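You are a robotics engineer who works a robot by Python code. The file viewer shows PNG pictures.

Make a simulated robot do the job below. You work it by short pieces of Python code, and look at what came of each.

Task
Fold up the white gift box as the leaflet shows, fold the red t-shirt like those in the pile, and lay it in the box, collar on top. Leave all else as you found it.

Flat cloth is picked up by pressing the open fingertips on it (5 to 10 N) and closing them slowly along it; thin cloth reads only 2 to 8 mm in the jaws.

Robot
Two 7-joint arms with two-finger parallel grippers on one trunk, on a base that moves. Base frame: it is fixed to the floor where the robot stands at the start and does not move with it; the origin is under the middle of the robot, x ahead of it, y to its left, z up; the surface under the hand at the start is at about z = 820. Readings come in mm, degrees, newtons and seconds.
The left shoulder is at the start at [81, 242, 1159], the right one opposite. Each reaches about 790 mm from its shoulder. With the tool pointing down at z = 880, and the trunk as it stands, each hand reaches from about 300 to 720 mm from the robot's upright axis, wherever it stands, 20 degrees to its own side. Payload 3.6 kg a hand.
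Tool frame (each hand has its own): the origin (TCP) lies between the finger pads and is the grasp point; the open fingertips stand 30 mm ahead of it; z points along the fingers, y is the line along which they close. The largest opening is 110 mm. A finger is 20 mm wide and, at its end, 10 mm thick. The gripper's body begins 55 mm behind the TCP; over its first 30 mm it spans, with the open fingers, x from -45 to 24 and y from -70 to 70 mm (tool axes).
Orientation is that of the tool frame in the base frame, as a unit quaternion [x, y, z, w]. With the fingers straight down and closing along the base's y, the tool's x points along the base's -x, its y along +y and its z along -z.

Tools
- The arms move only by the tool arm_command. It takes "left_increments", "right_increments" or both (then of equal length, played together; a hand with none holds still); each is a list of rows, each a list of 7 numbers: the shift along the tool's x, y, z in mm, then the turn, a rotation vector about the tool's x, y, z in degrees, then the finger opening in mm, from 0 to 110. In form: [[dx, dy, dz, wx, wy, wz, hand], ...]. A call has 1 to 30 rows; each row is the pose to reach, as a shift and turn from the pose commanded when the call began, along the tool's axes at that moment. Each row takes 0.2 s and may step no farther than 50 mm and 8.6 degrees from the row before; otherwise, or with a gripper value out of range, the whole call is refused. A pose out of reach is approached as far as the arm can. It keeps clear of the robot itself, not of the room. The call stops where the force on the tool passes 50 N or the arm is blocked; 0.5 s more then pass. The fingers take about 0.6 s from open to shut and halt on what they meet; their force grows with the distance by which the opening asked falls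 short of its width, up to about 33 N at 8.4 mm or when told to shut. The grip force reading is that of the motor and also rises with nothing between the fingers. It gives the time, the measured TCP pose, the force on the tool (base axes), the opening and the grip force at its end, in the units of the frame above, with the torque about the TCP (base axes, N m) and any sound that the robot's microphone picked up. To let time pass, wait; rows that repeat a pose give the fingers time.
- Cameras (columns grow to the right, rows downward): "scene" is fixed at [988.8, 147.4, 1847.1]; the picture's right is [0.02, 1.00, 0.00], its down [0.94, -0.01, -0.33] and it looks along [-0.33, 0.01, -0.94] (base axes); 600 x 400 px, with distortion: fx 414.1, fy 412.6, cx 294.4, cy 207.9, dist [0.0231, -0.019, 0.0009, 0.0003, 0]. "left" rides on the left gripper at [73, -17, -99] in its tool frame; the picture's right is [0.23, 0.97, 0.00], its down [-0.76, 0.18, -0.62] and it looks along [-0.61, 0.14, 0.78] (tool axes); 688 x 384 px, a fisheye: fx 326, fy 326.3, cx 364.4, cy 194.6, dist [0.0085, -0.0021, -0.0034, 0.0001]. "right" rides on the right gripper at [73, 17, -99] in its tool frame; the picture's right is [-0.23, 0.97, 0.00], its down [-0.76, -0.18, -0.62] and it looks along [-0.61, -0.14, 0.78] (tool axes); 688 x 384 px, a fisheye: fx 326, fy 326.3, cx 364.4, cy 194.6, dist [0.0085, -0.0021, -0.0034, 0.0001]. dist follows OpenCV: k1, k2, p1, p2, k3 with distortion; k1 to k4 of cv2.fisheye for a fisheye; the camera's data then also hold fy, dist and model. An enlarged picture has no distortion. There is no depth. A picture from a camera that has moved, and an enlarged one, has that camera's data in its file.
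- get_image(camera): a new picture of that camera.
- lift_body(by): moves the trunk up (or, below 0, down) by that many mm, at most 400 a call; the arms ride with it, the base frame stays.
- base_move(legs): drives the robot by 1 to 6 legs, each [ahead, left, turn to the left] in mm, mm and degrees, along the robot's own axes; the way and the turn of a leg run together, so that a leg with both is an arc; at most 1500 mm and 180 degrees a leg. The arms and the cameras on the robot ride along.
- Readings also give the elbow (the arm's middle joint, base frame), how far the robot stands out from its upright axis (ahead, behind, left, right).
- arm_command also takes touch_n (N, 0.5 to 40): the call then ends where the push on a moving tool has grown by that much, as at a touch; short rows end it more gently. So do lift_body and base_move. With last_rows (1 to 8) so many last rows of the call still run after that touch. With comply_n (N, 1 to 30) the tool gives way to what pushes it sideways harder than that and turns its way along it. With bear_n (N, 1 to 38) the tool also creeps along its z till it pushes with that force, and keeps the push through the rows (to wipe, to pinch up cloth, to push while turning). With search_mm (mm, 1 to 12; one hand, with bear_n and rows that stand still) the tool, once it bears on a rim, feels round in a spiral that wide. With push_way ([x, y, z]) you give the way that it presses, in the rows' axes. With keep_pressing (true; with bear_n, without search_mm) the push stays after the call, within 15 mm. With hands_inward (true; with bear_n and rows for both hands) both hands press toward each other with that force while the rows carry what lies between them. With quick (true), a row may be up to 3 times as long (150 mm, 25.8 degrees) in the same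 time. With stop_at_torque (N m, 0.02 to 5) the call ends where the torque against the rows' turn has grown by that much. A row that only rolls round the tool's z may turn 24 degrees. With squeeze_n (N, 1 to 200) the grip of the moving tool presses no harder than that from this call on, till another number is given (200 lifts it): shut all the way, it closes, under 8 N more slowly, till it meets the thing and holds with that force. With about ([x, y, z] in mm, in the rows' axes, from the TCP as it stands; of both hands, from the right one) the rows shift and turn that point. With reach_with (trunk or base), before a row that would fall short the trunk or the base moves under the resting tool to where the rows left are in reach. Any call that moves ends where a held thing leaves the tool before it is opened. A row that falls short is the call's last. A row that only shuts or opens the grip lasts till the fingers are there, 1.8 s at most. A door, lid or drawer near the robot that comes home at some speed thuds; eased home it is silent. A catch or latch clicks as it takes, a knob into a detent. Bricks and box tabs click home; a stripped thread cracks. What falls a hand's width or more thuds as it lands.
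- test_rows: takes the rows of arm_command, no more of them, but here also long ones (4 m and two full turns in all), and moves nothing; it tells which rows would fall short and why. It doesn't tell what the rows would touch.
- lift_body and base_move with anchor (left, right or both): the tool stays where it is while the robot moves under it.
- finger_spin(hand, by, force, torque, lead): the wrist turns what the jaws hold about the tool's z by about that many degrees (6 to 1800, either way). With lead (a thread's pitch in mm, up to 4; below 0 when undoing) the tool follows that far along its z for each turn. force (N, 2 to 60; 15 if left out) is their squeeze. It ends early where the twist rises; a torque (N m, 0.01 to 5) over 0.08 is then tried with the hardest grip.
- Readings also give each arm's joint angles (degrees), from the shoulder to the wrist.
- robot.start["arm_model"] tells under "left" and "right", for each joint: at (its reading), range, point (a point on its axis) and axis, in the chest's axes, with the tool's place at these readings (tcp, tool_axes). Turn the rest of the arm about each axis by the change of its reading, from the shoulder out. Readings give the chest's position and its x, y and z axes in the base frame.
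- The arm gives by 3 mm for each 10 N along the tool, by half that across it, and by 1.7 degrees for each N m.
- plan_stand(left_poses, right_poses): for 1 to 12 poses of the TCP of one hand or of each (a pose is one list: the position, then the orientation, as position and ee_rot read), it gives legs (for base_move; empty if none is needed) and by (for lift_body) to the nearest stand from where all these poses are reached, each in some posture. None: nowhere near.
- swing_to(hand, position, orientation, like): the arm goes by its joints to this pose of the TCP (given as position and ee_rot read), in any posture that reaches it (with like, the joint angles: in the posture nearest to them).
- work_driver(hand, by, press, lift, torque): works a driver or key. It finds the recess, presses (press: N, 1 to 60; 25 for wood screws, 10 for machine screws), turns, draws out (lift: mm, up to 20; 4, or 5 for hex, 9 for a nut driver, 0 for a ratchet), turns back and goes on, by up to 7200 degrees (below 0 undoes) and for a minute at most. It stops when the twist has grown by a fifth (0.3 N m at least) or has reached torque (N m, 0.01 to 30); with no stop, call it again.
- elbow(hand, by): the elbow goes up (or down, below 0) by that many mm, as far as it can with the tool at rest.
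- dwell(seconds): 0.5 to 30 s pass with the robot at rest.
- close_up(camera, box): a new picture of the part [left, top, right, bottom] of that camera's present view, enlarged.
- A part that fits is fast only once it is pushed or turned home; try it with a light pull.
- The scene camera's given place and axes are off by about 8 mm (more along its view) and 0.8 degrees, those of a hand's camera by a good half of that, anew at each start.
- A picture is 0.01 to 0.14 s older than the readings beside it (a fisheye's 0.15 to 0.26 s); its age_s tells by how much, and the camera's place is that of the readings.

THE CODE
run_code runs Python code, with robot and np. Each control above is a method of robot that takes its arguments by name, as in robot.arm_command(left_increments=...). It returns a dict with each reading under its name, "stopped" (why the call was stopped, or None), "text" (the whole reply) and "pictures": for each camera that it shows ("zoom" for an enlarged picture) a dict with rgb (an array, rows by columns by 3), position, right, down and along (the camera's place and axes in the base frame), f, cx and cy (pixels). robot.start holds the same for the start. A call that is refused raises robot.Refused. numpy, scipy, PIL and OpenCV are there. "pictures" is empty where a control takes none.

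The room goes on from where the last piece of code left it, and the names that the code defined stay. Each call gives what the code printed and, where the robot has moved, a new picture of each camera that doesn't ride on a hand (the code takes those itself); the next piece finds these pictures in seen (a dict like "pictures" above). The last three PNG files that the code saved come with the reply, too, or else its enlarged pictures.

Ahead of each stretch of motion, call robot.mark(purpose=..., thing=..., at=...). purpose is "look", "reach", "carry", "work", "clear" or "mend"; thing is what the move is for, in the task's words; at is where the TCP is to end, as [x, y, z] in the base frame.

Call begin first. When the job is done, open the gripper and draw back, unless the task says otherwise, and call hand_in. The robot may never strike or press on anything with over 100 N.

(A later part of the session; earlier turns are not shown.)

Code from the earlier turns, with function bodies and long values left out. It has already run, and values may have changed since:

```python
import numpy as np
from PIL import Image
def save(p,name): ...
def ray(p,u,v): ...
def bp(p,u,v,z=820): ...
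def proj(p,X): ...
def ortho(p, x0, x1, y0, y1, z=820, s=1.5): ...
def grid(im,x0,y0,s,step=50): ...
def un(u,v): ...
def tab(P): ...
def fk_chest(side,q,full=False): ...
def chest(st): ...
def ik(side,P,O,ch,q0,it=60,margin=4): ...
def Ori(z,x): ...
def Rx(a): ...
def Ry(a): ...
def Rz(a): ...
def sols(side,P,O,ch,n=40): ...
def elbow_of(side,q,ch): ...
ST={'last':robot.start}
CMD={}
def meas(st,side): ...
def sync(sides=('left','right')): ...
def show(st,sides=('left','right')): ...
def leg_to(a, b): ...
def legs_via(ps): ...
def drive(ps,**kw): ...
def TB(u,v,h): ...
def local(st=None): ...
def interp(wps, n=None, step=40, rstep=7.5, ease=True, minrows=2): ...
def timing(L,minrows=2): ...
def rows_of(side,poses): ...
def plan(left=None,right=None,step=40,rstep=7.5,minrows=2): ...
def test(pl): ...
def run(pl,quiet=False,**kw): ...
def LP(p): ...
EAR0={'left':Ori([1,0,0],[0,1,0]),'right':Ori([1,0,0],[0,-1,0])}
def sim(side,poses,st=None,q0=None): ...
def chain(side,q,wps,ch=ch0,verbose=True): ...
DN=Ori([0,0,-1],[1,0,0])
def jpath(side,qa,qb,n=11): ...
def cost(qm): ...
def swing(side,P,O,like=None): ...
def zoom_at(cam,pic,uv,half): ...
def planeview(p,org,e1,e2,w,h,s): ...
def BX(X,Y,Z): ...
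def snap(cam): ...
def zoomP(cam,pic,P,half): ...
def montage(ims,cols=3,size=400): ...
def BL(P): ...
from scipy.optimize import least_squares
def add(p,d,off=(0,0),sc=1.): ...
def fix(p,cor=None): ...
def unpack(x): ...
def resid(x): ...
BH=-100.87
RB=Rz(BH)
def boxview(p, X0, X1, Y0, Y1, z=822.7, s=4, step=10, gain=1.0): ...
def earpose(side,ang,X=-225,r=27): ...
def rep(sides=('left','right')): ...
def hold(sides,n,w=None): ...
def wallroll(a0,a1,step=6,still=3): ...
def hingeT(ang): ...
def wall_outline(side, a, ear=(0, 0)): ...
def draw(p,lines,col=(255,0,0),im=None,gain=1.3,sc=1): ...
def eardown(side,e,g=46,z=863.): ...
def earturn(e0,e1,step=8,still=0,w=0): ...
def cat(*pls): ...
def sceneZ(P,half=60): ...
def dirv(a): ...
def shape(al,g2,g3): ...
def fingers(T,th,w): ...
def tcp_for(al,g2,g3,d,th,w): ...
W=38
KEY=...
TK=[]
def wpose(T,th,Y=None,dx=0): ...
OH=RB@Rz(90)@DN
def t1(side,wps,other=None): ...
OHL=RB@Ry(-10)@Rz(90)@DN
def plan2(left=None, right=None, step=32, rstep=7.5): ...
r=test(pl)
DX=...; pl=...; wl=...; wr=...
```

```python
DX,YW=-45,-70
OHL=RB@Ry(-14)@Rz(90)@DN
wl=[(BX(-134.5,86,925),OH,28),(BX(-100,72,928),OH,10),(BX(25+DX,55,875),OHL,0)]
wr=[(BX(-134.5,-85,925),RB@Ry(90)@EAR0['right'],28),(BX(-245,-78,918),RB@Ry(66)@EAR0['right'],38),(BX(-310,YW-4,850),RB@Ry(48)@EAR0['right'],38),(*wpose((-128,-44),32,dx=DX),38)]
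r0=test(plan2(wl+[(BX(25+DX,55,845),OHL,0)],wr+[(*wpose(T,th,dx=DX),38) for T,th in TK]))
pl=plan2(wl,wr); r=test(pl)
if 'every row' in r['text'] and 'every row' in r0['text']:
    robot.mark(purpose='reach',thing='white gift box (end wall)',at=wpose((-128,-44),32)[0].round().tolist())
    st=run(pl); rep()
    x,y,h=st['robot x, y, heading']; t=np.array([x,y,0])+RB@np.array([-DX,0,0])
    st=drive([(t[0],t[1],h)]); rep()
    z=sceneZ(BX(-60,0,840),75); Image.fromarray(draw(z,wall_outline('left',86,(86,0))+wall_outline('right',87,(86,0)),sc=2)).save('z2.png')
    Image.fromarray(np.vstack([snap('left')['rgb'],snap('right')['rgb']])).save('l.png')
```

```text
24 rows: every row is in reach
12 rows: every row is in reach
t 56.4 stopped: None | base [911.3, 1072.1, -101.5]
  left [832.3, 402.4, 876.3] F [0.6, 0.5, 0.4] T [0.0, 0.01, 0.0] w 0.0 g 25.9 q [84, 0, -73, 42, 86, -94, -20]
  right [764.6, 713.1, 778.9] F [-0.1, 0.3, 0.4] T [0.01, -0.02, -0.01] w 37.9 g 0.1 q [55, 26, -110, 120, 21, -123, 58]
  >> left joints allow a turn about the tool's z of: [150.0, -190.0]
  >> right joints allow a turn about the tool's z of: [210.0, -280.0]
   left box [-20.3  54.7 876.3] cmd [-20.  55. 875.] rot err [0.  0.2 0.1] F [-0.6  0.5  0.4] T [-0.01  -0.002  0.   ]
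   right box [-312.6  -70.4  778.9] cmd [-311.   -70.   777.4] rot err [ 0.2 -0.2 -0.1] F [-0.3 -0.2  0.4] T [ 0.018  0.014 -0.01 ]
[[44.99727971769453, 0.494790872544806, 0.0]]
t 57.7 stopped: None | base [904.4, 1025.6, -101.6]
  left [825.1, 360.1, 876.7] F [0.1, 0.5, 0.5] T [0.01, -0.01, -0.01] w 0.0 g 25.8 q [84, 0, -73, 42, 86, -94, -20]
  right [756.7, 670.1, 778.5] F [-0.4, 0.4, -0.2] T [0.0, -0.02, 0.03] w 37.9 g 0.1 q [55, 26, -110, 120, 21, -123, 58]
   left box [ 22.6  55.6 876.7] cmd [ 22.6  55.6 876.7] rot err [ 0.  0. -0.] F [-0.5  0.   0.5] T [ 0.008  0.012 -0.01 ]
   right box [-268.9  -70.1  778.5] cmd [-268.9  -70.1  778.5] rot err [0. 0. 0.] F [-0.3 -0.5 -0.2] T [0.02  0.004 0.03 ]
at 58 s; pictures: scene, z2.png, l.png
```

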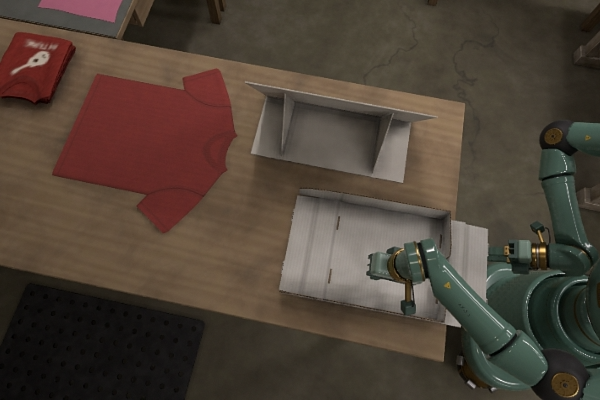

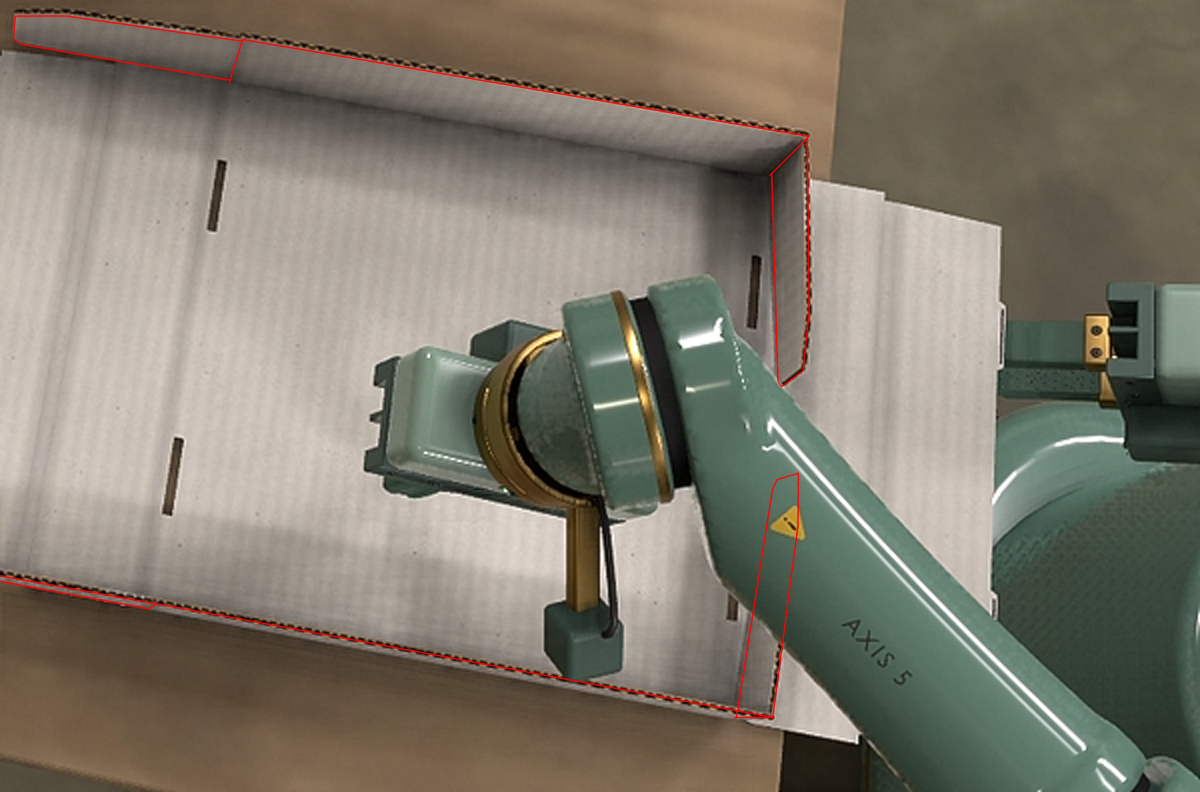

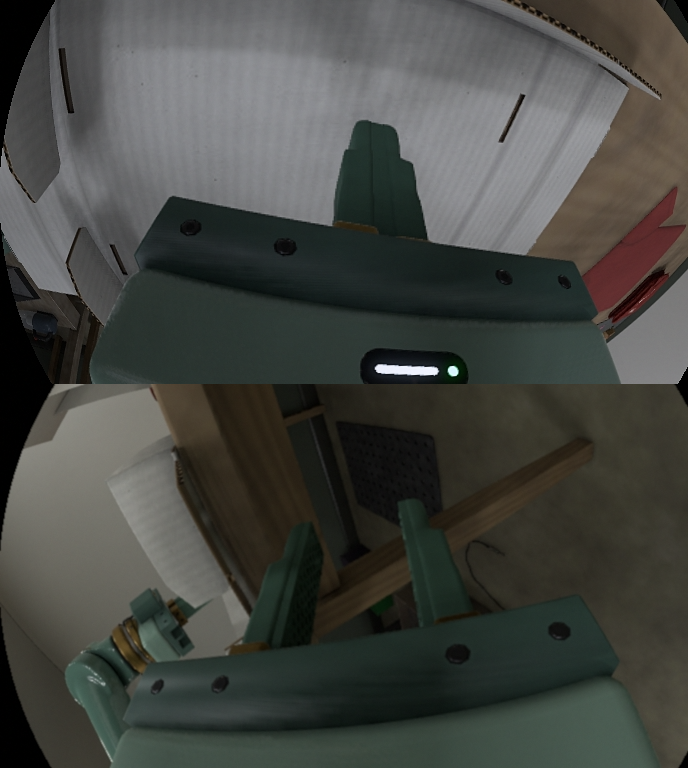

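```python
SLOT={'NRo':(-131.3,-88.1),'NRi':(-131.3,-51.5),'NLo':(-131.3,88.1),'NLi':(-131.3,51.5),'FRo':(131.3,-88.1),'FRi':(131.3,-51.5),'FLo':(131.3,88.1),'FLi':(131.3,51.5)}
def fitpose(A,B):
    # A: model xy, B: world xy
    A=np.array(A,float);B=np.array(B,float); a=A-A.mean(0); b=B-B.mean(0)
    h=np.degrees(np.arctan2((a[:,0]*b[:,1]-a[:,1]*b[:,0]).sum(),(a*b).sum())); t=B.mean(0)-Rz(h)[:2,:2]@A.mean(0)
    return t,h,np.abs(A@Rz(h)[:2,:2].T+t-B).max()
q=fix(z); d={'NRo':(756,257),'NRi':(752,327),'FRo':(221,161),'FRi':(212,231),'FLi':(177,438),'FLo':(167,515)}
t,h,e=fitpose([SLOT[k] for k in d],[bp(q,(u+.5)/2-.5,(v+.5)/2-.5,822.7)[:2] for u,v in d.values()]); print(BL([*t,0]),h-BH,e)
robot.mark(purpose='work',thing='white gift box (hold its floor down)',at=BX(23,55,853).round().tolist())
P,O,_=CMD['left']
st=run({'left':[(P+[0,0,-dz],O,0) for dz in (6,12,17,20,23,26)]},touch_n=4); rep(['left'])
st=run(hold(['left'],4),bear_n=22,keep_pressing=True); rep(['left'])
```

```text
[ 1.11208349 -0.46764099  0.        ] -0.20775472084183377 0.6550583405661428
  resync left err 3.6 0.0
t 59.8 stopped: stopped in row 6 (left hand): the force on the tool changed by as much as was asked; the commanded pose now lies on the row's line, as far along as the tool got | base [904.5, 1025.7, -101.6]
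  left [824.3, 359.2, 854.1] F [0.5, -0.7, 2.5] T [0.0, -0.06, 0.01] w 0.0 g 25.5 q [82, -1, -74, 39, 83, -90, -23]
  >> left joints allow a turn about the tool's z of: [150.0, -190.0]
  >> stopped in row 6 (left hand): the force on the tool changed by as much as was asked; the commanded pose now lies on the row's line, as far along as the tool got
   left box [ 23.7  54.9 854.1] cmd [ 23.7  54.9 854.1] rot err [ 0.  0. -0.] F [0.6 0.6 2.5] T [0.059 0.011 0.01 ]
  resync left err 1.1 0.0
t 60.8 stopped: None | base [904.5, 1025.8, -101.6]
  left [823.8, 359.2, 853.1] F [4.2, 5.5, 20.3] T [0.17, -0.12, -0.01] w 0.0 g 26.1 q [82, -2, -74, 37, 83, -89, -24]
  >> left joints allow a turn about the tool's z of: [140.0, -200.0]
   left box [ 23.8  54.5 853.1] cmd [ 23.8  54.5 853.1] rot err [ 0.  0. -0.] F [-6.2  3.1 20.3] T [ 0.086  0.19  -0.01 ]
at 61 s; pictures: scene
```

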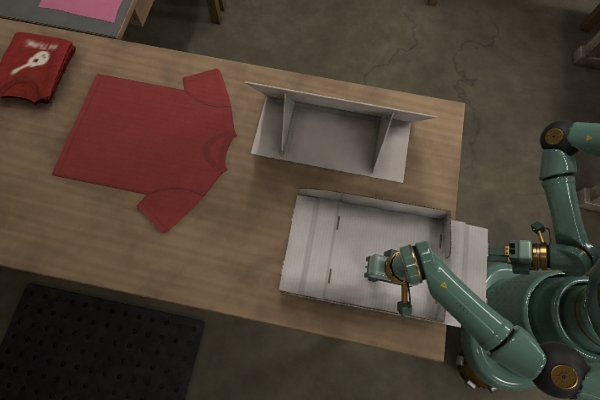

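```python
BO=BX(1.1,-0.5,0); BH-=0.2; RB=Rz(BH)
def end_outline(al,g2,g3,sx=-1):
    H2,H3,be=shape(al,g2,g3); E=H3+50.5*dirv(be)
    f=lambda p,Y:BX(sx*(138-p[0]),Y,821.4+p[1])
    return [np.array([f((0,0),-131),f(H2,-132),f(H2,132),f((0,0),131)]),np.array([f(H3,128),f(E,125),f(E,-125),f(H3,-128),f(H3,128)])]
robot.mark(purpose='work',thing='white gift box (end wall)',at=wpose(*TK[-1])[0].round().tolist())
pl=plan(right=[(*wpose(T,th),W) for T,th in TK[:8]],step=10,rstep=5); test(pl)
st=run(pl,touch_n=12); rep()
def look_end(k):
    z=sceneZ(BX(-110,0,850),65); Image.fromarray(draw(z,end_outline(*k),sc=2)).save('z2.png')
    a=snap('left'); b=snap('right'); Image.fromarray(np.vstack([draw(a,end_outline(*k),sc=1.5),draw(b,end_outline(*k),sc=1.5)])).save('l.png')
look_end(KEY[7][:3])
```

```text
22 rows: every row is in reach
t 69.3 stopped: None | base [904.5, 1025.8, -101.6]
  right [735.7, 554.3, 912.0] F [0.4, 7.2, 0.1] T [0.04, -0.01, -0.06] w 37.3 g 0.0 q [74, 28, -82, 119, 68, -115, 32]
  >> right joints allow a turn about the tool's z of: [200.0, -230.0]
   left box [ 25.3  54.7 853. ] cmd [ 22.5  55.  853.1] rot err [ 0.1 -0.4  0.2] F [-0.4  0.5 21.1] T [0.033 0.037 0.06 ]
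   right box [-152.1  -68.9  912. ] cmd [-149.4  -70.   909.6] rot err [ 0.3  0.  -0.1] F [-7.1 -1.   0.1] T [ 0.002  0.041 -0.06 ]
at 69 s; pictures: scene, z2.png, l.png
```

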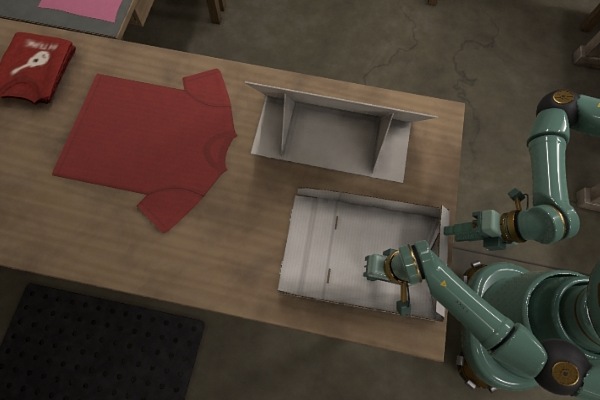

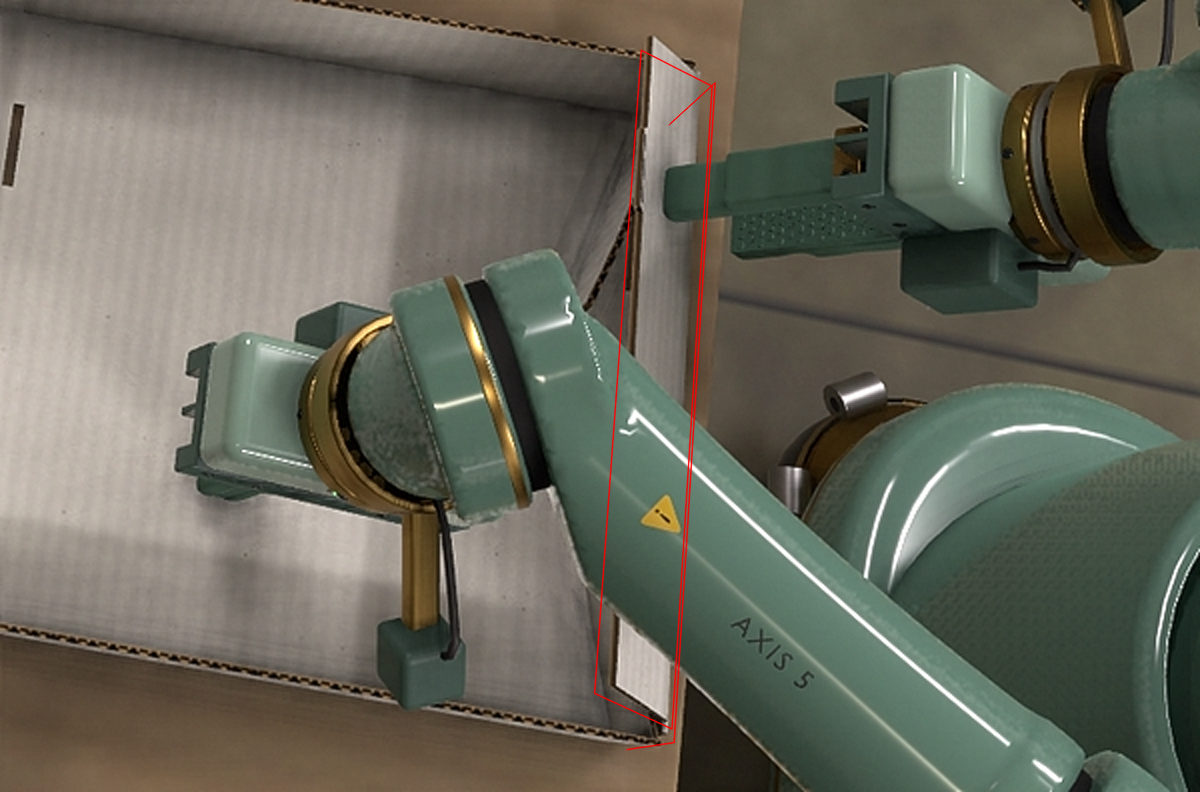

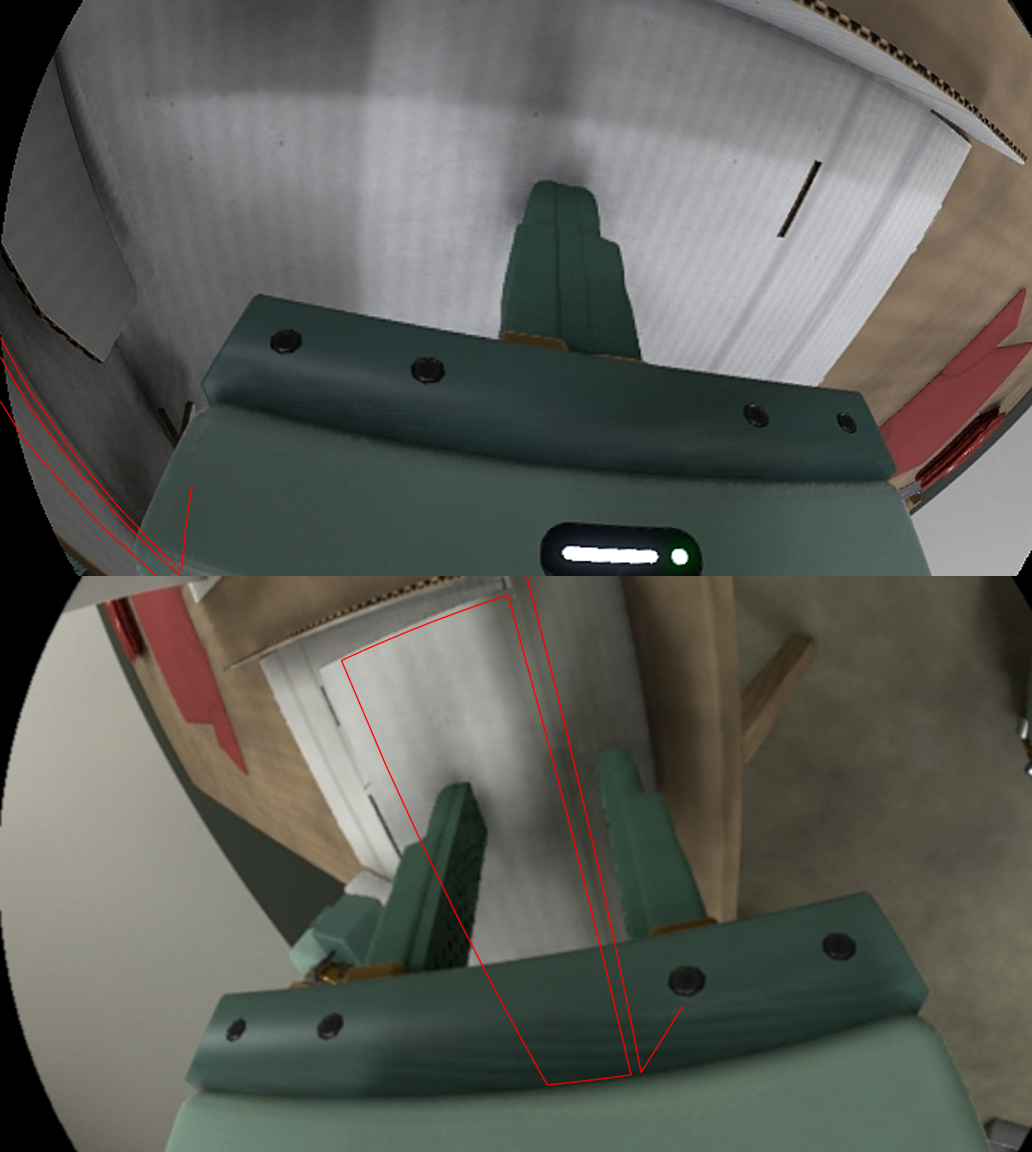

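```python
a=snap('left'); b=snap('right')
zA=zoomP('left',a,BX(-110,60,850),70); zB=zoomP('right',b,BX(-135,-120,870),70)
wr_=robot.close_up(camera='right',box=[0,0,688,384])['pictures']['zoom']; wr_['cam']='right'; wr_['pose']=b['pose']
Image.fromarray(np.clip(np.hstack([zA['rgb'],wr_['rgb']])*1.4,0,255).astype(np.uint8)).save('z1.png')
zs1=sceneZ(BX(-120,-90,860),33); zs2=sceneZ(BX(-120,100,860),33)
Image.fromarray(np.vstack([draw(zs1,[],sc=1.6),draw(zs2,[],sc=1.6)])).save('z2.png')
zs3=sceneZ(BX(0,0,840),100); Image.fromarray(draw(zs3,wall_outline('left',86,(90,0))+wall_outline('right',87,(90,0)),sc=2)).save('z3.png')
```

```text
at 69 s; pictures: z1.png, z2.png, z3.png
```

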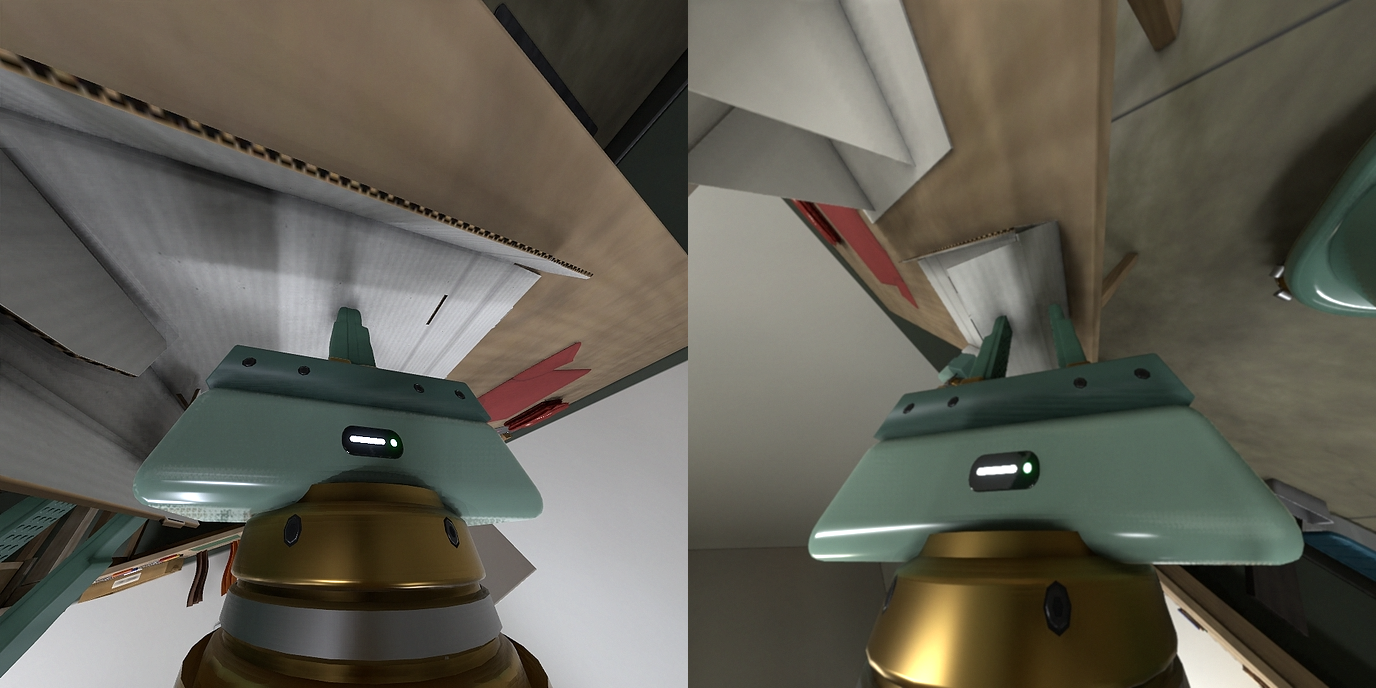

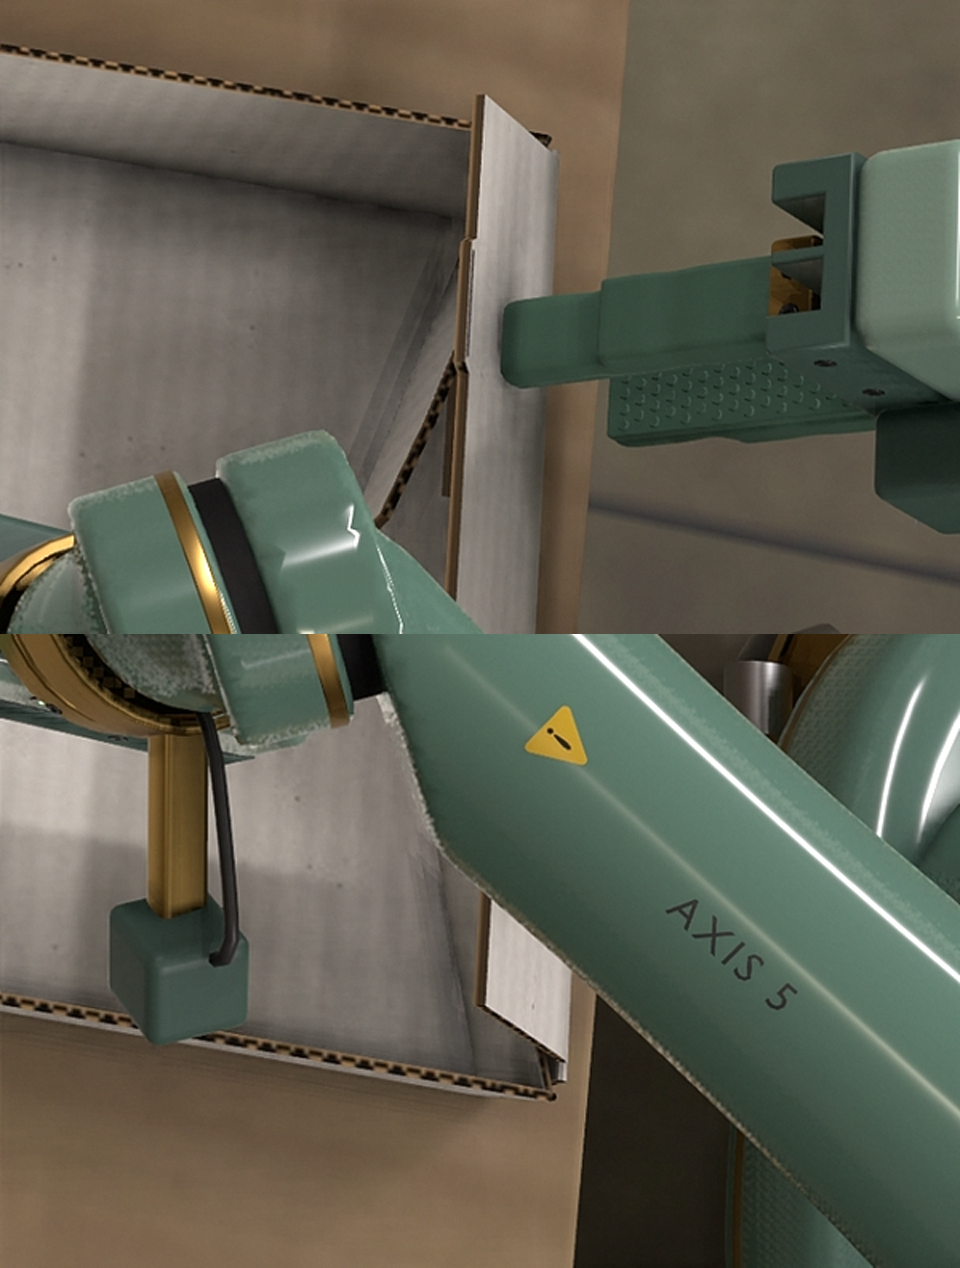

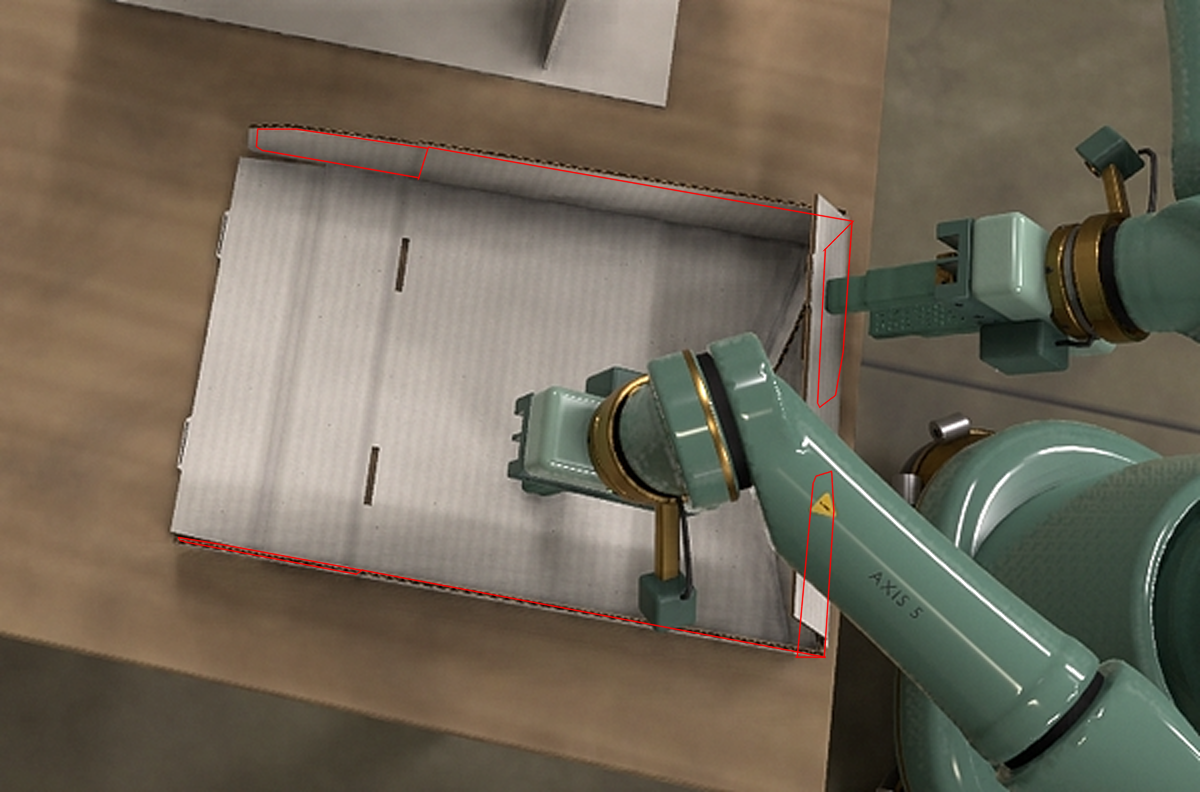

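```python
def up(uv,sc,off=(0,0)): return (np.array(uv,float)-off+.5)/sc-.5
q=fix(zs3); d={'FRo':(405,239),'FRi':(399,291),'FLi':(375,448),'FLo':(368,505)}
A=[SLOT[k] for k in d]+[(248.2,-125.1),(248.2,125.1)]; B=[bp(q,*up(uv,2),822.7)[:2] for uv in list(d.values())+[(240,158),(170,532)]]
t,h,e=fitpose(A,B); print(BL([*t,0]),h-BH,e)
def model_pts(x):
    dx,dy,dh,al,g2,g3=x; H2,H3,be=shape(al,g2,g3); E=H3+50.5*dirv(be)+1.4*dirv(be-90); H3o=H3+1.4*dirv(be-90); H2o=H2+1.4*dirv(al-90)
    f=lambda X,Y,Z:BX(*(Rz(dh)@np.array([X,Y,0])+[dx,dy,Z]))
    g=lambda p,Y:f(-138+p[0],Y,821.4+p[1])
    return f,dict(ER=g(E,-125),EL=g(E,125),H3R=g(H3o,-128),H3L=g(H3o,128),H2R=g(H2o,-132),H2L=g(H2o,132),BR=g((-1.4,0),-131))
ob=[(zs1,'ER',up((486,95),1.6)),(zs2,'EL',up((484,1005),1.6,(0,634))),(zs2,'H2L',up((566,1081),1.6,(0,634))),(b,'ER',up((321,668),1.5,(0,576))),(wr_,'ER',(946-688,268)),(wr_,'H2R',(1018-688,231)),(wr_,'BR',(1058-688,222))]
def rs(x):
    f,M=model_pts(x); r=[]
    for p,k,uv in ob:
        q=fix(p); r+=list((proj(q,M[k])[0]-uv)/q['f']*np.linalg.norm(M[k]-q['position']))
    for a_,b_ in zip(A,B): r+=list(f(*a_,0)[:2]-b_)
    r.append((x[4]-x[5]*1.2)*0.3)
    return r
so=least_squares(rs,[4,0,0,95,18,15],loss='soft_l1'); print(so.x.round(1),so.fun.round(1))
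f,M=model_pts(so.x)
for uv in [(455,372),(385,522)]: print('ear',BL(bp(fix(zs1),*up(uv,1.6),870)).round(1))
print('wall corners',BL(bp(fix(zs1),*up((550,135),1.6),873.5)).round(1),BL(bp(fix(zs2),*up((555,1098),1.6,(0,634)),873.5)).round(1))
P,O=meas(ST['last'],'right'); Pl=BL(P); T=np.array([Pl[0]+138-so.x[0]-70*np.radians(so.x[2]),Pl[2]-821.4]); F=fingers(T,52,37.5)[0][:4]; H2,H3,be=shape(*so.x[3:]); print(T,[( ((p-H3)@dirv(be)).round(1),((p-H3)@dirv(be-90)).round(1)) for p in F])
```

```text
[ 3.83712601 -1.15053287  0.        ] 0.6472911665317156 0.587375864818398
[ 3.8 -0.9  0.6 91.5 20.8 17.4] [ 0.1  1.2 -0.1  1.1  0.   0.6 -0.8 -0.7 -0.2 -0.4  0.   0.8 -0.5 -3.9
  0.1  0.7  0.7 -0.5 -0.3  0.3  0.1 -0.7 -0.1 -0.  -0.2  0.3  0. ]
ear [-110.9  -72.5  870. ]
ear [-96.2 -30.  870. ]
wall corners [-129.7 -139.8  873.5] [-133.5  133.4  873.5]
[-18.57732477  90.6       ] [(np.float64(21.9), np.float64(4.1)), (np.float64(28.8), np.float64(2.6)), (np.float64(32.4), np.float64(4.9)), (np.float64(34.9), np.float64(16.6))]
at 69 s; pictures: none, as the robot has not moved
```

```python
BO=BX(3.8,-0.9,0); BH+=0.6; RB=Rz(BH)
def tcp2(al,g2,g3,d,th,w):
    # d = where the pad's tip corner stands along the flap
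    H2,H3,be=shape(al,g2,g3); nrm=dirv(be-90); F=fingers(np.zeros(2),th,w)[0][:4]
    T=H3+d*dirv(be)-F[0]; return T+nrm*(1.4-((T+F-H3)@nrm).min())
K2=[(92,21,17,22,52),(91.5,28,23,22,57),(90,37,29,22,62),(88,46,33,22.5,66)]
for k in K2: T=tcp2(*k,W); print(k,shape(*k[:3])[2],T.round(1),[f[0].round(1) for f in fingers(T,k[4],W)[:2]])
print(BL(CMD['right'][0])-[-138,0,821.4],BL(meas(ST['last'],'right')[0])-[-138,0,821.4])
pl=plan(right=[(*wpose(tcp2(*k,W)+[0.5,-2],k[4]),W) for k in K2[1:]],step=6,rstep=4)
st=run(cat(pl,{'right':[pl['right'][-1]]*2}),touch_n=18); rep()
look_end(K2[-1][:3])
```

```text
(92, 21, 17, 22, 52) 130 [-17.1  89.6] [array([16.3, 77.6]), array([-13.6,  54.2])]
(91.5, 28, 23, 22, 57) 142.5 [-11.4  88.4] [array([20.9, 73.6]), array([-11. ,  52.9])]
(90, 37, 29, 22, 62) 156 [-7.4 86. ] [array([23.4, 68.4]), array([-10.1,  50.6])]
(88, 46, 33, 22.5, 66) 167 [-5.3 83.7] [array([24.3, 64.1]), array([-10.4,  48.6])]
[-15.89277409 -67.49216873  88.16560422] [-18.59262728 -66.34946996  90.6       ]
t 70.9 stopped: None | base [904.5, 1025.7, -101.6]
  right [730.7, 541.9, 908.5] F [5.2, -0.8, 8.9] T [-0.3, 0.01, 0.15] w 38.2 g 1.2 q [77, 26, -78, 110, 84, -112, 23]
  >> right joints allow a turn about the tool's z of: [150.0, -190.0]
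   left box [ 22.2  55.4 853. ] cmd [ 19.2  55.7 853.1] rot err [-0.2 -0.5  0.3] F [-1.1  0.5 22.2] T [0.039 0.007 0.06 ]
   right box [-143.5  -69.   908.5] cmd [-142.8  -70.   903.1] rot err [ 0.3 -0.6  0.3] F [-0.2  5.3  8.9] T [ 0.045 -0.297  0.15 ]
at 71 s; pictures: scene, z2.png, l.png
```

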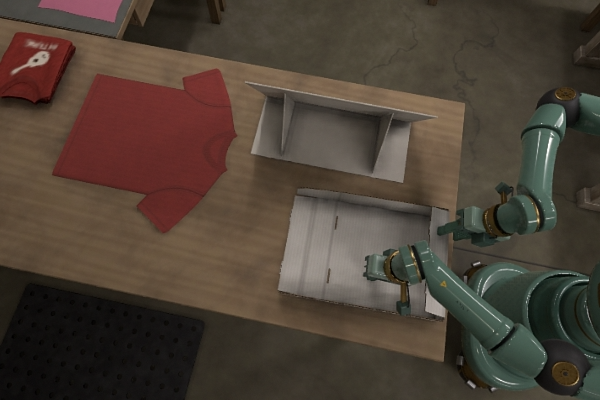

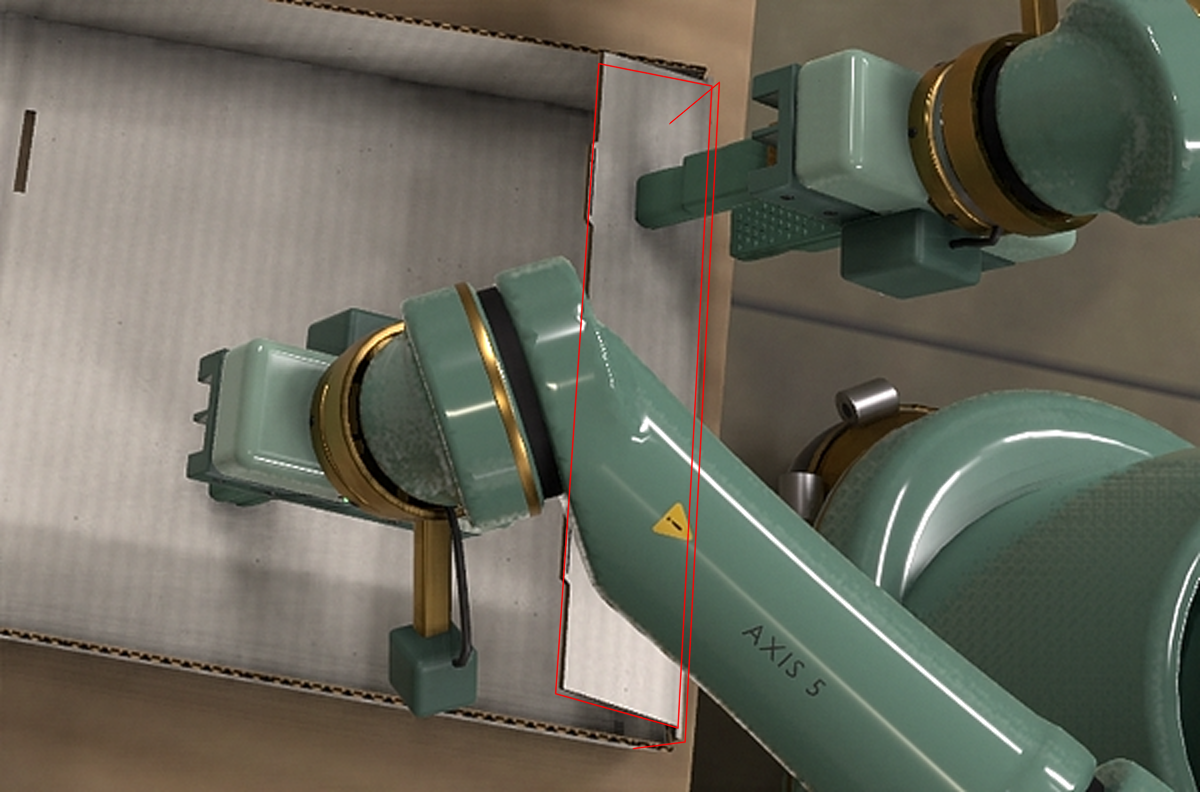

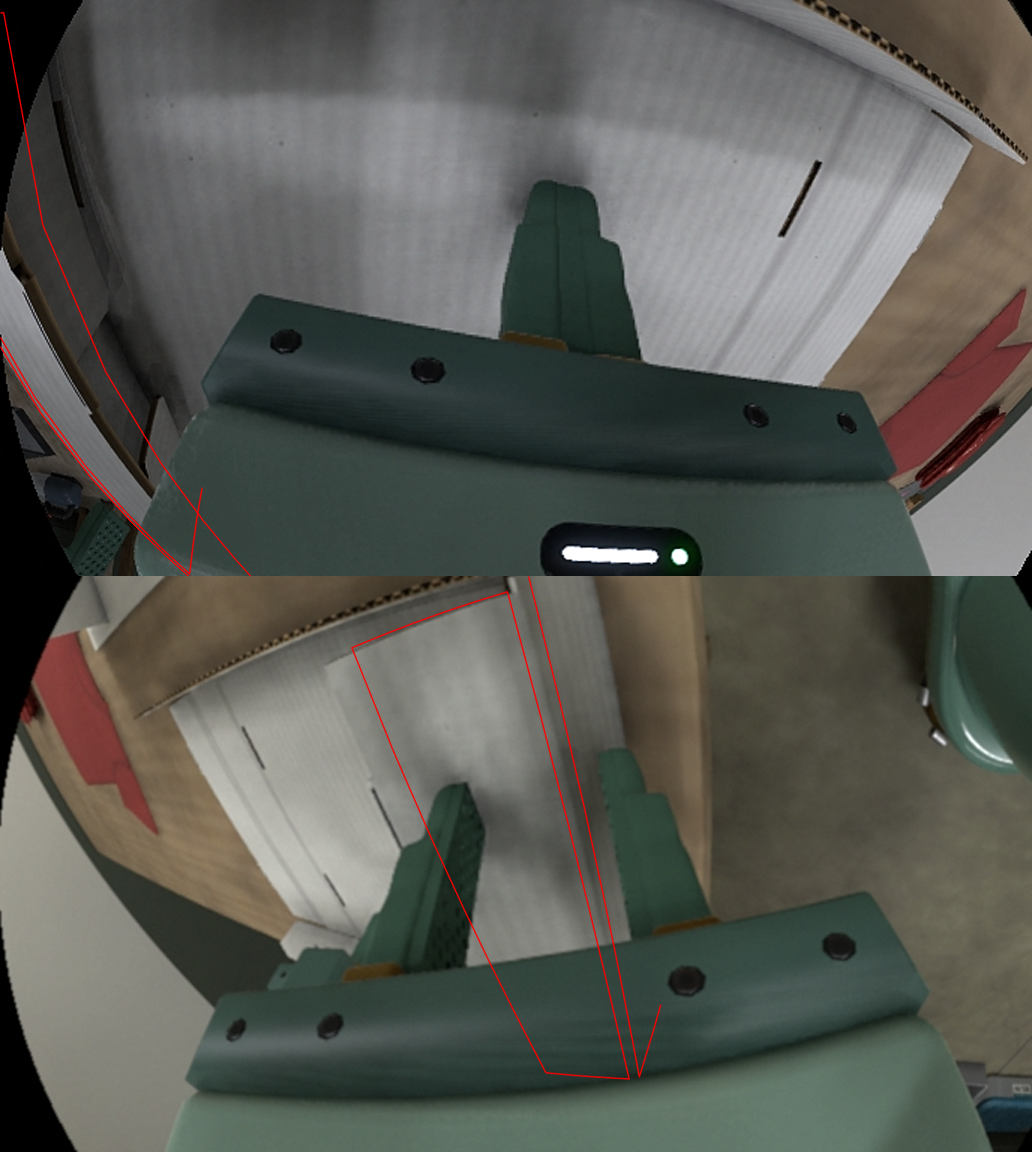

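```python
def ear_lines(e,a=85,side='left'): return wall_outline(side,a,(e,0))[1:2]
def look_ears():
    a=snap('left'); zA=zoomP('left',a,BX(-122,10,840),38)
    big=draw(zA,[],gain=2.0,sc=1.0)
    im=big.copy()
    for e,c in ((90,(255,0,0)),(100,(0,200,255))):
        im=draw(zA,ear_lines(e,85,'left')+ear_lines(e,83,'right'),c,im)
    Image.fromarray(np.hstack([big,im])).save('z1.png'); return zA
zA=look_ears(); print(zA['f'])
```

```text
955.9
at 71 s; pictures: z1.png
```

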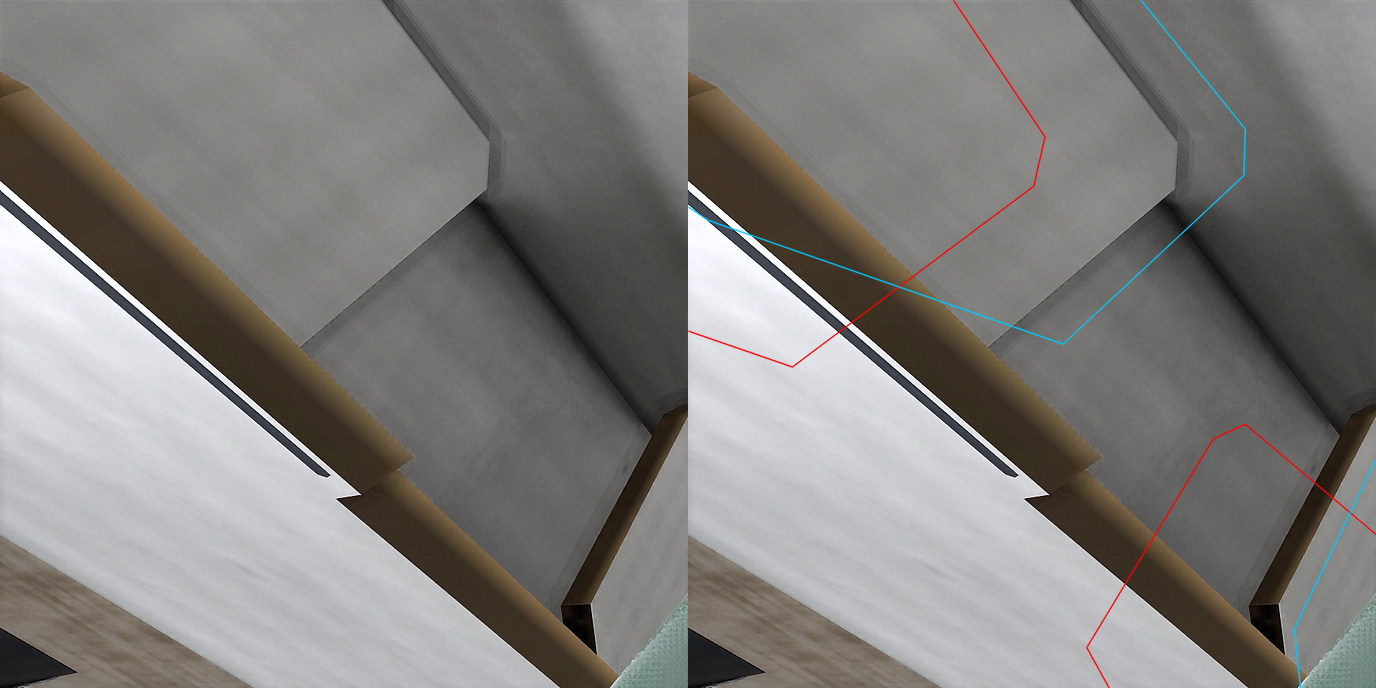

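```python
YW=-68
K3=[(87,46,33,23,68),(86,58,35,23,71),(86,70,36,24,74)]
for k in K3: T=tcp2(*k,W); print(k,shape(*k[:3])[2],T.round(1),[f[0].round(1) for f in fingers(T,k[4],W)[:2]])
pl=plan(right=[(*wpose(tcp2(*k,W)+[0,-5.5],k[4]),W) for k in K3],step=5,rstep=4)
st=run(cat(pl,{'right':[pl['right'][-1]]*2}),touch_n=18); rep()
look_end(K3[-1][:3]); zA=look_ears()
```

```text
(87, 46, 33, 23, 68) 166 [-5.2 85.3] [array([23.6, 64.6]), array([-11.6,  50.4])]
(86, 58, 35, 23, 71) 179 [-3.2 80.7] [array([24.5, 58.5]), array([-11.4,  46.1])]
(86, 70, 36, 24, 74) 192 [-0.5 75.5] [array([26. , 51.9]), array([-10.5,  41.4])]
  resync right err 6.0 0.6
t 72.3 stopped: None | base [904.4, 1025.8, -101.7]
  right [730.9, 536.5, 897.4] F [-1.1, 0.0, 6.8] T [-0.2, 0.04, 0.02] w 38.4 g 1.5 q [78, 24, -77, 102, 92, -112, 18]
  >> right joints allow a turn about the tool's z of: [150.0, -190.0]
   left box [ 22.2  55.3 853. ] cmd [ 19.2  55.7 853.1] rot err [ 0.  -0.5  0.1] F [-2.2  0.5 22.4] T [0.011 0.053 0.04 ]
   right box [-138.2  -67.8  897.4] cmd [-138.2  -67.8  897.4] rot err [-0.  0. -0.] F [ 0.2 -1.1  6.8] T [-0.003 -0.204  0.02 ]
at 72 s; pictures: scene, z2.png, l.png, z1.png
```

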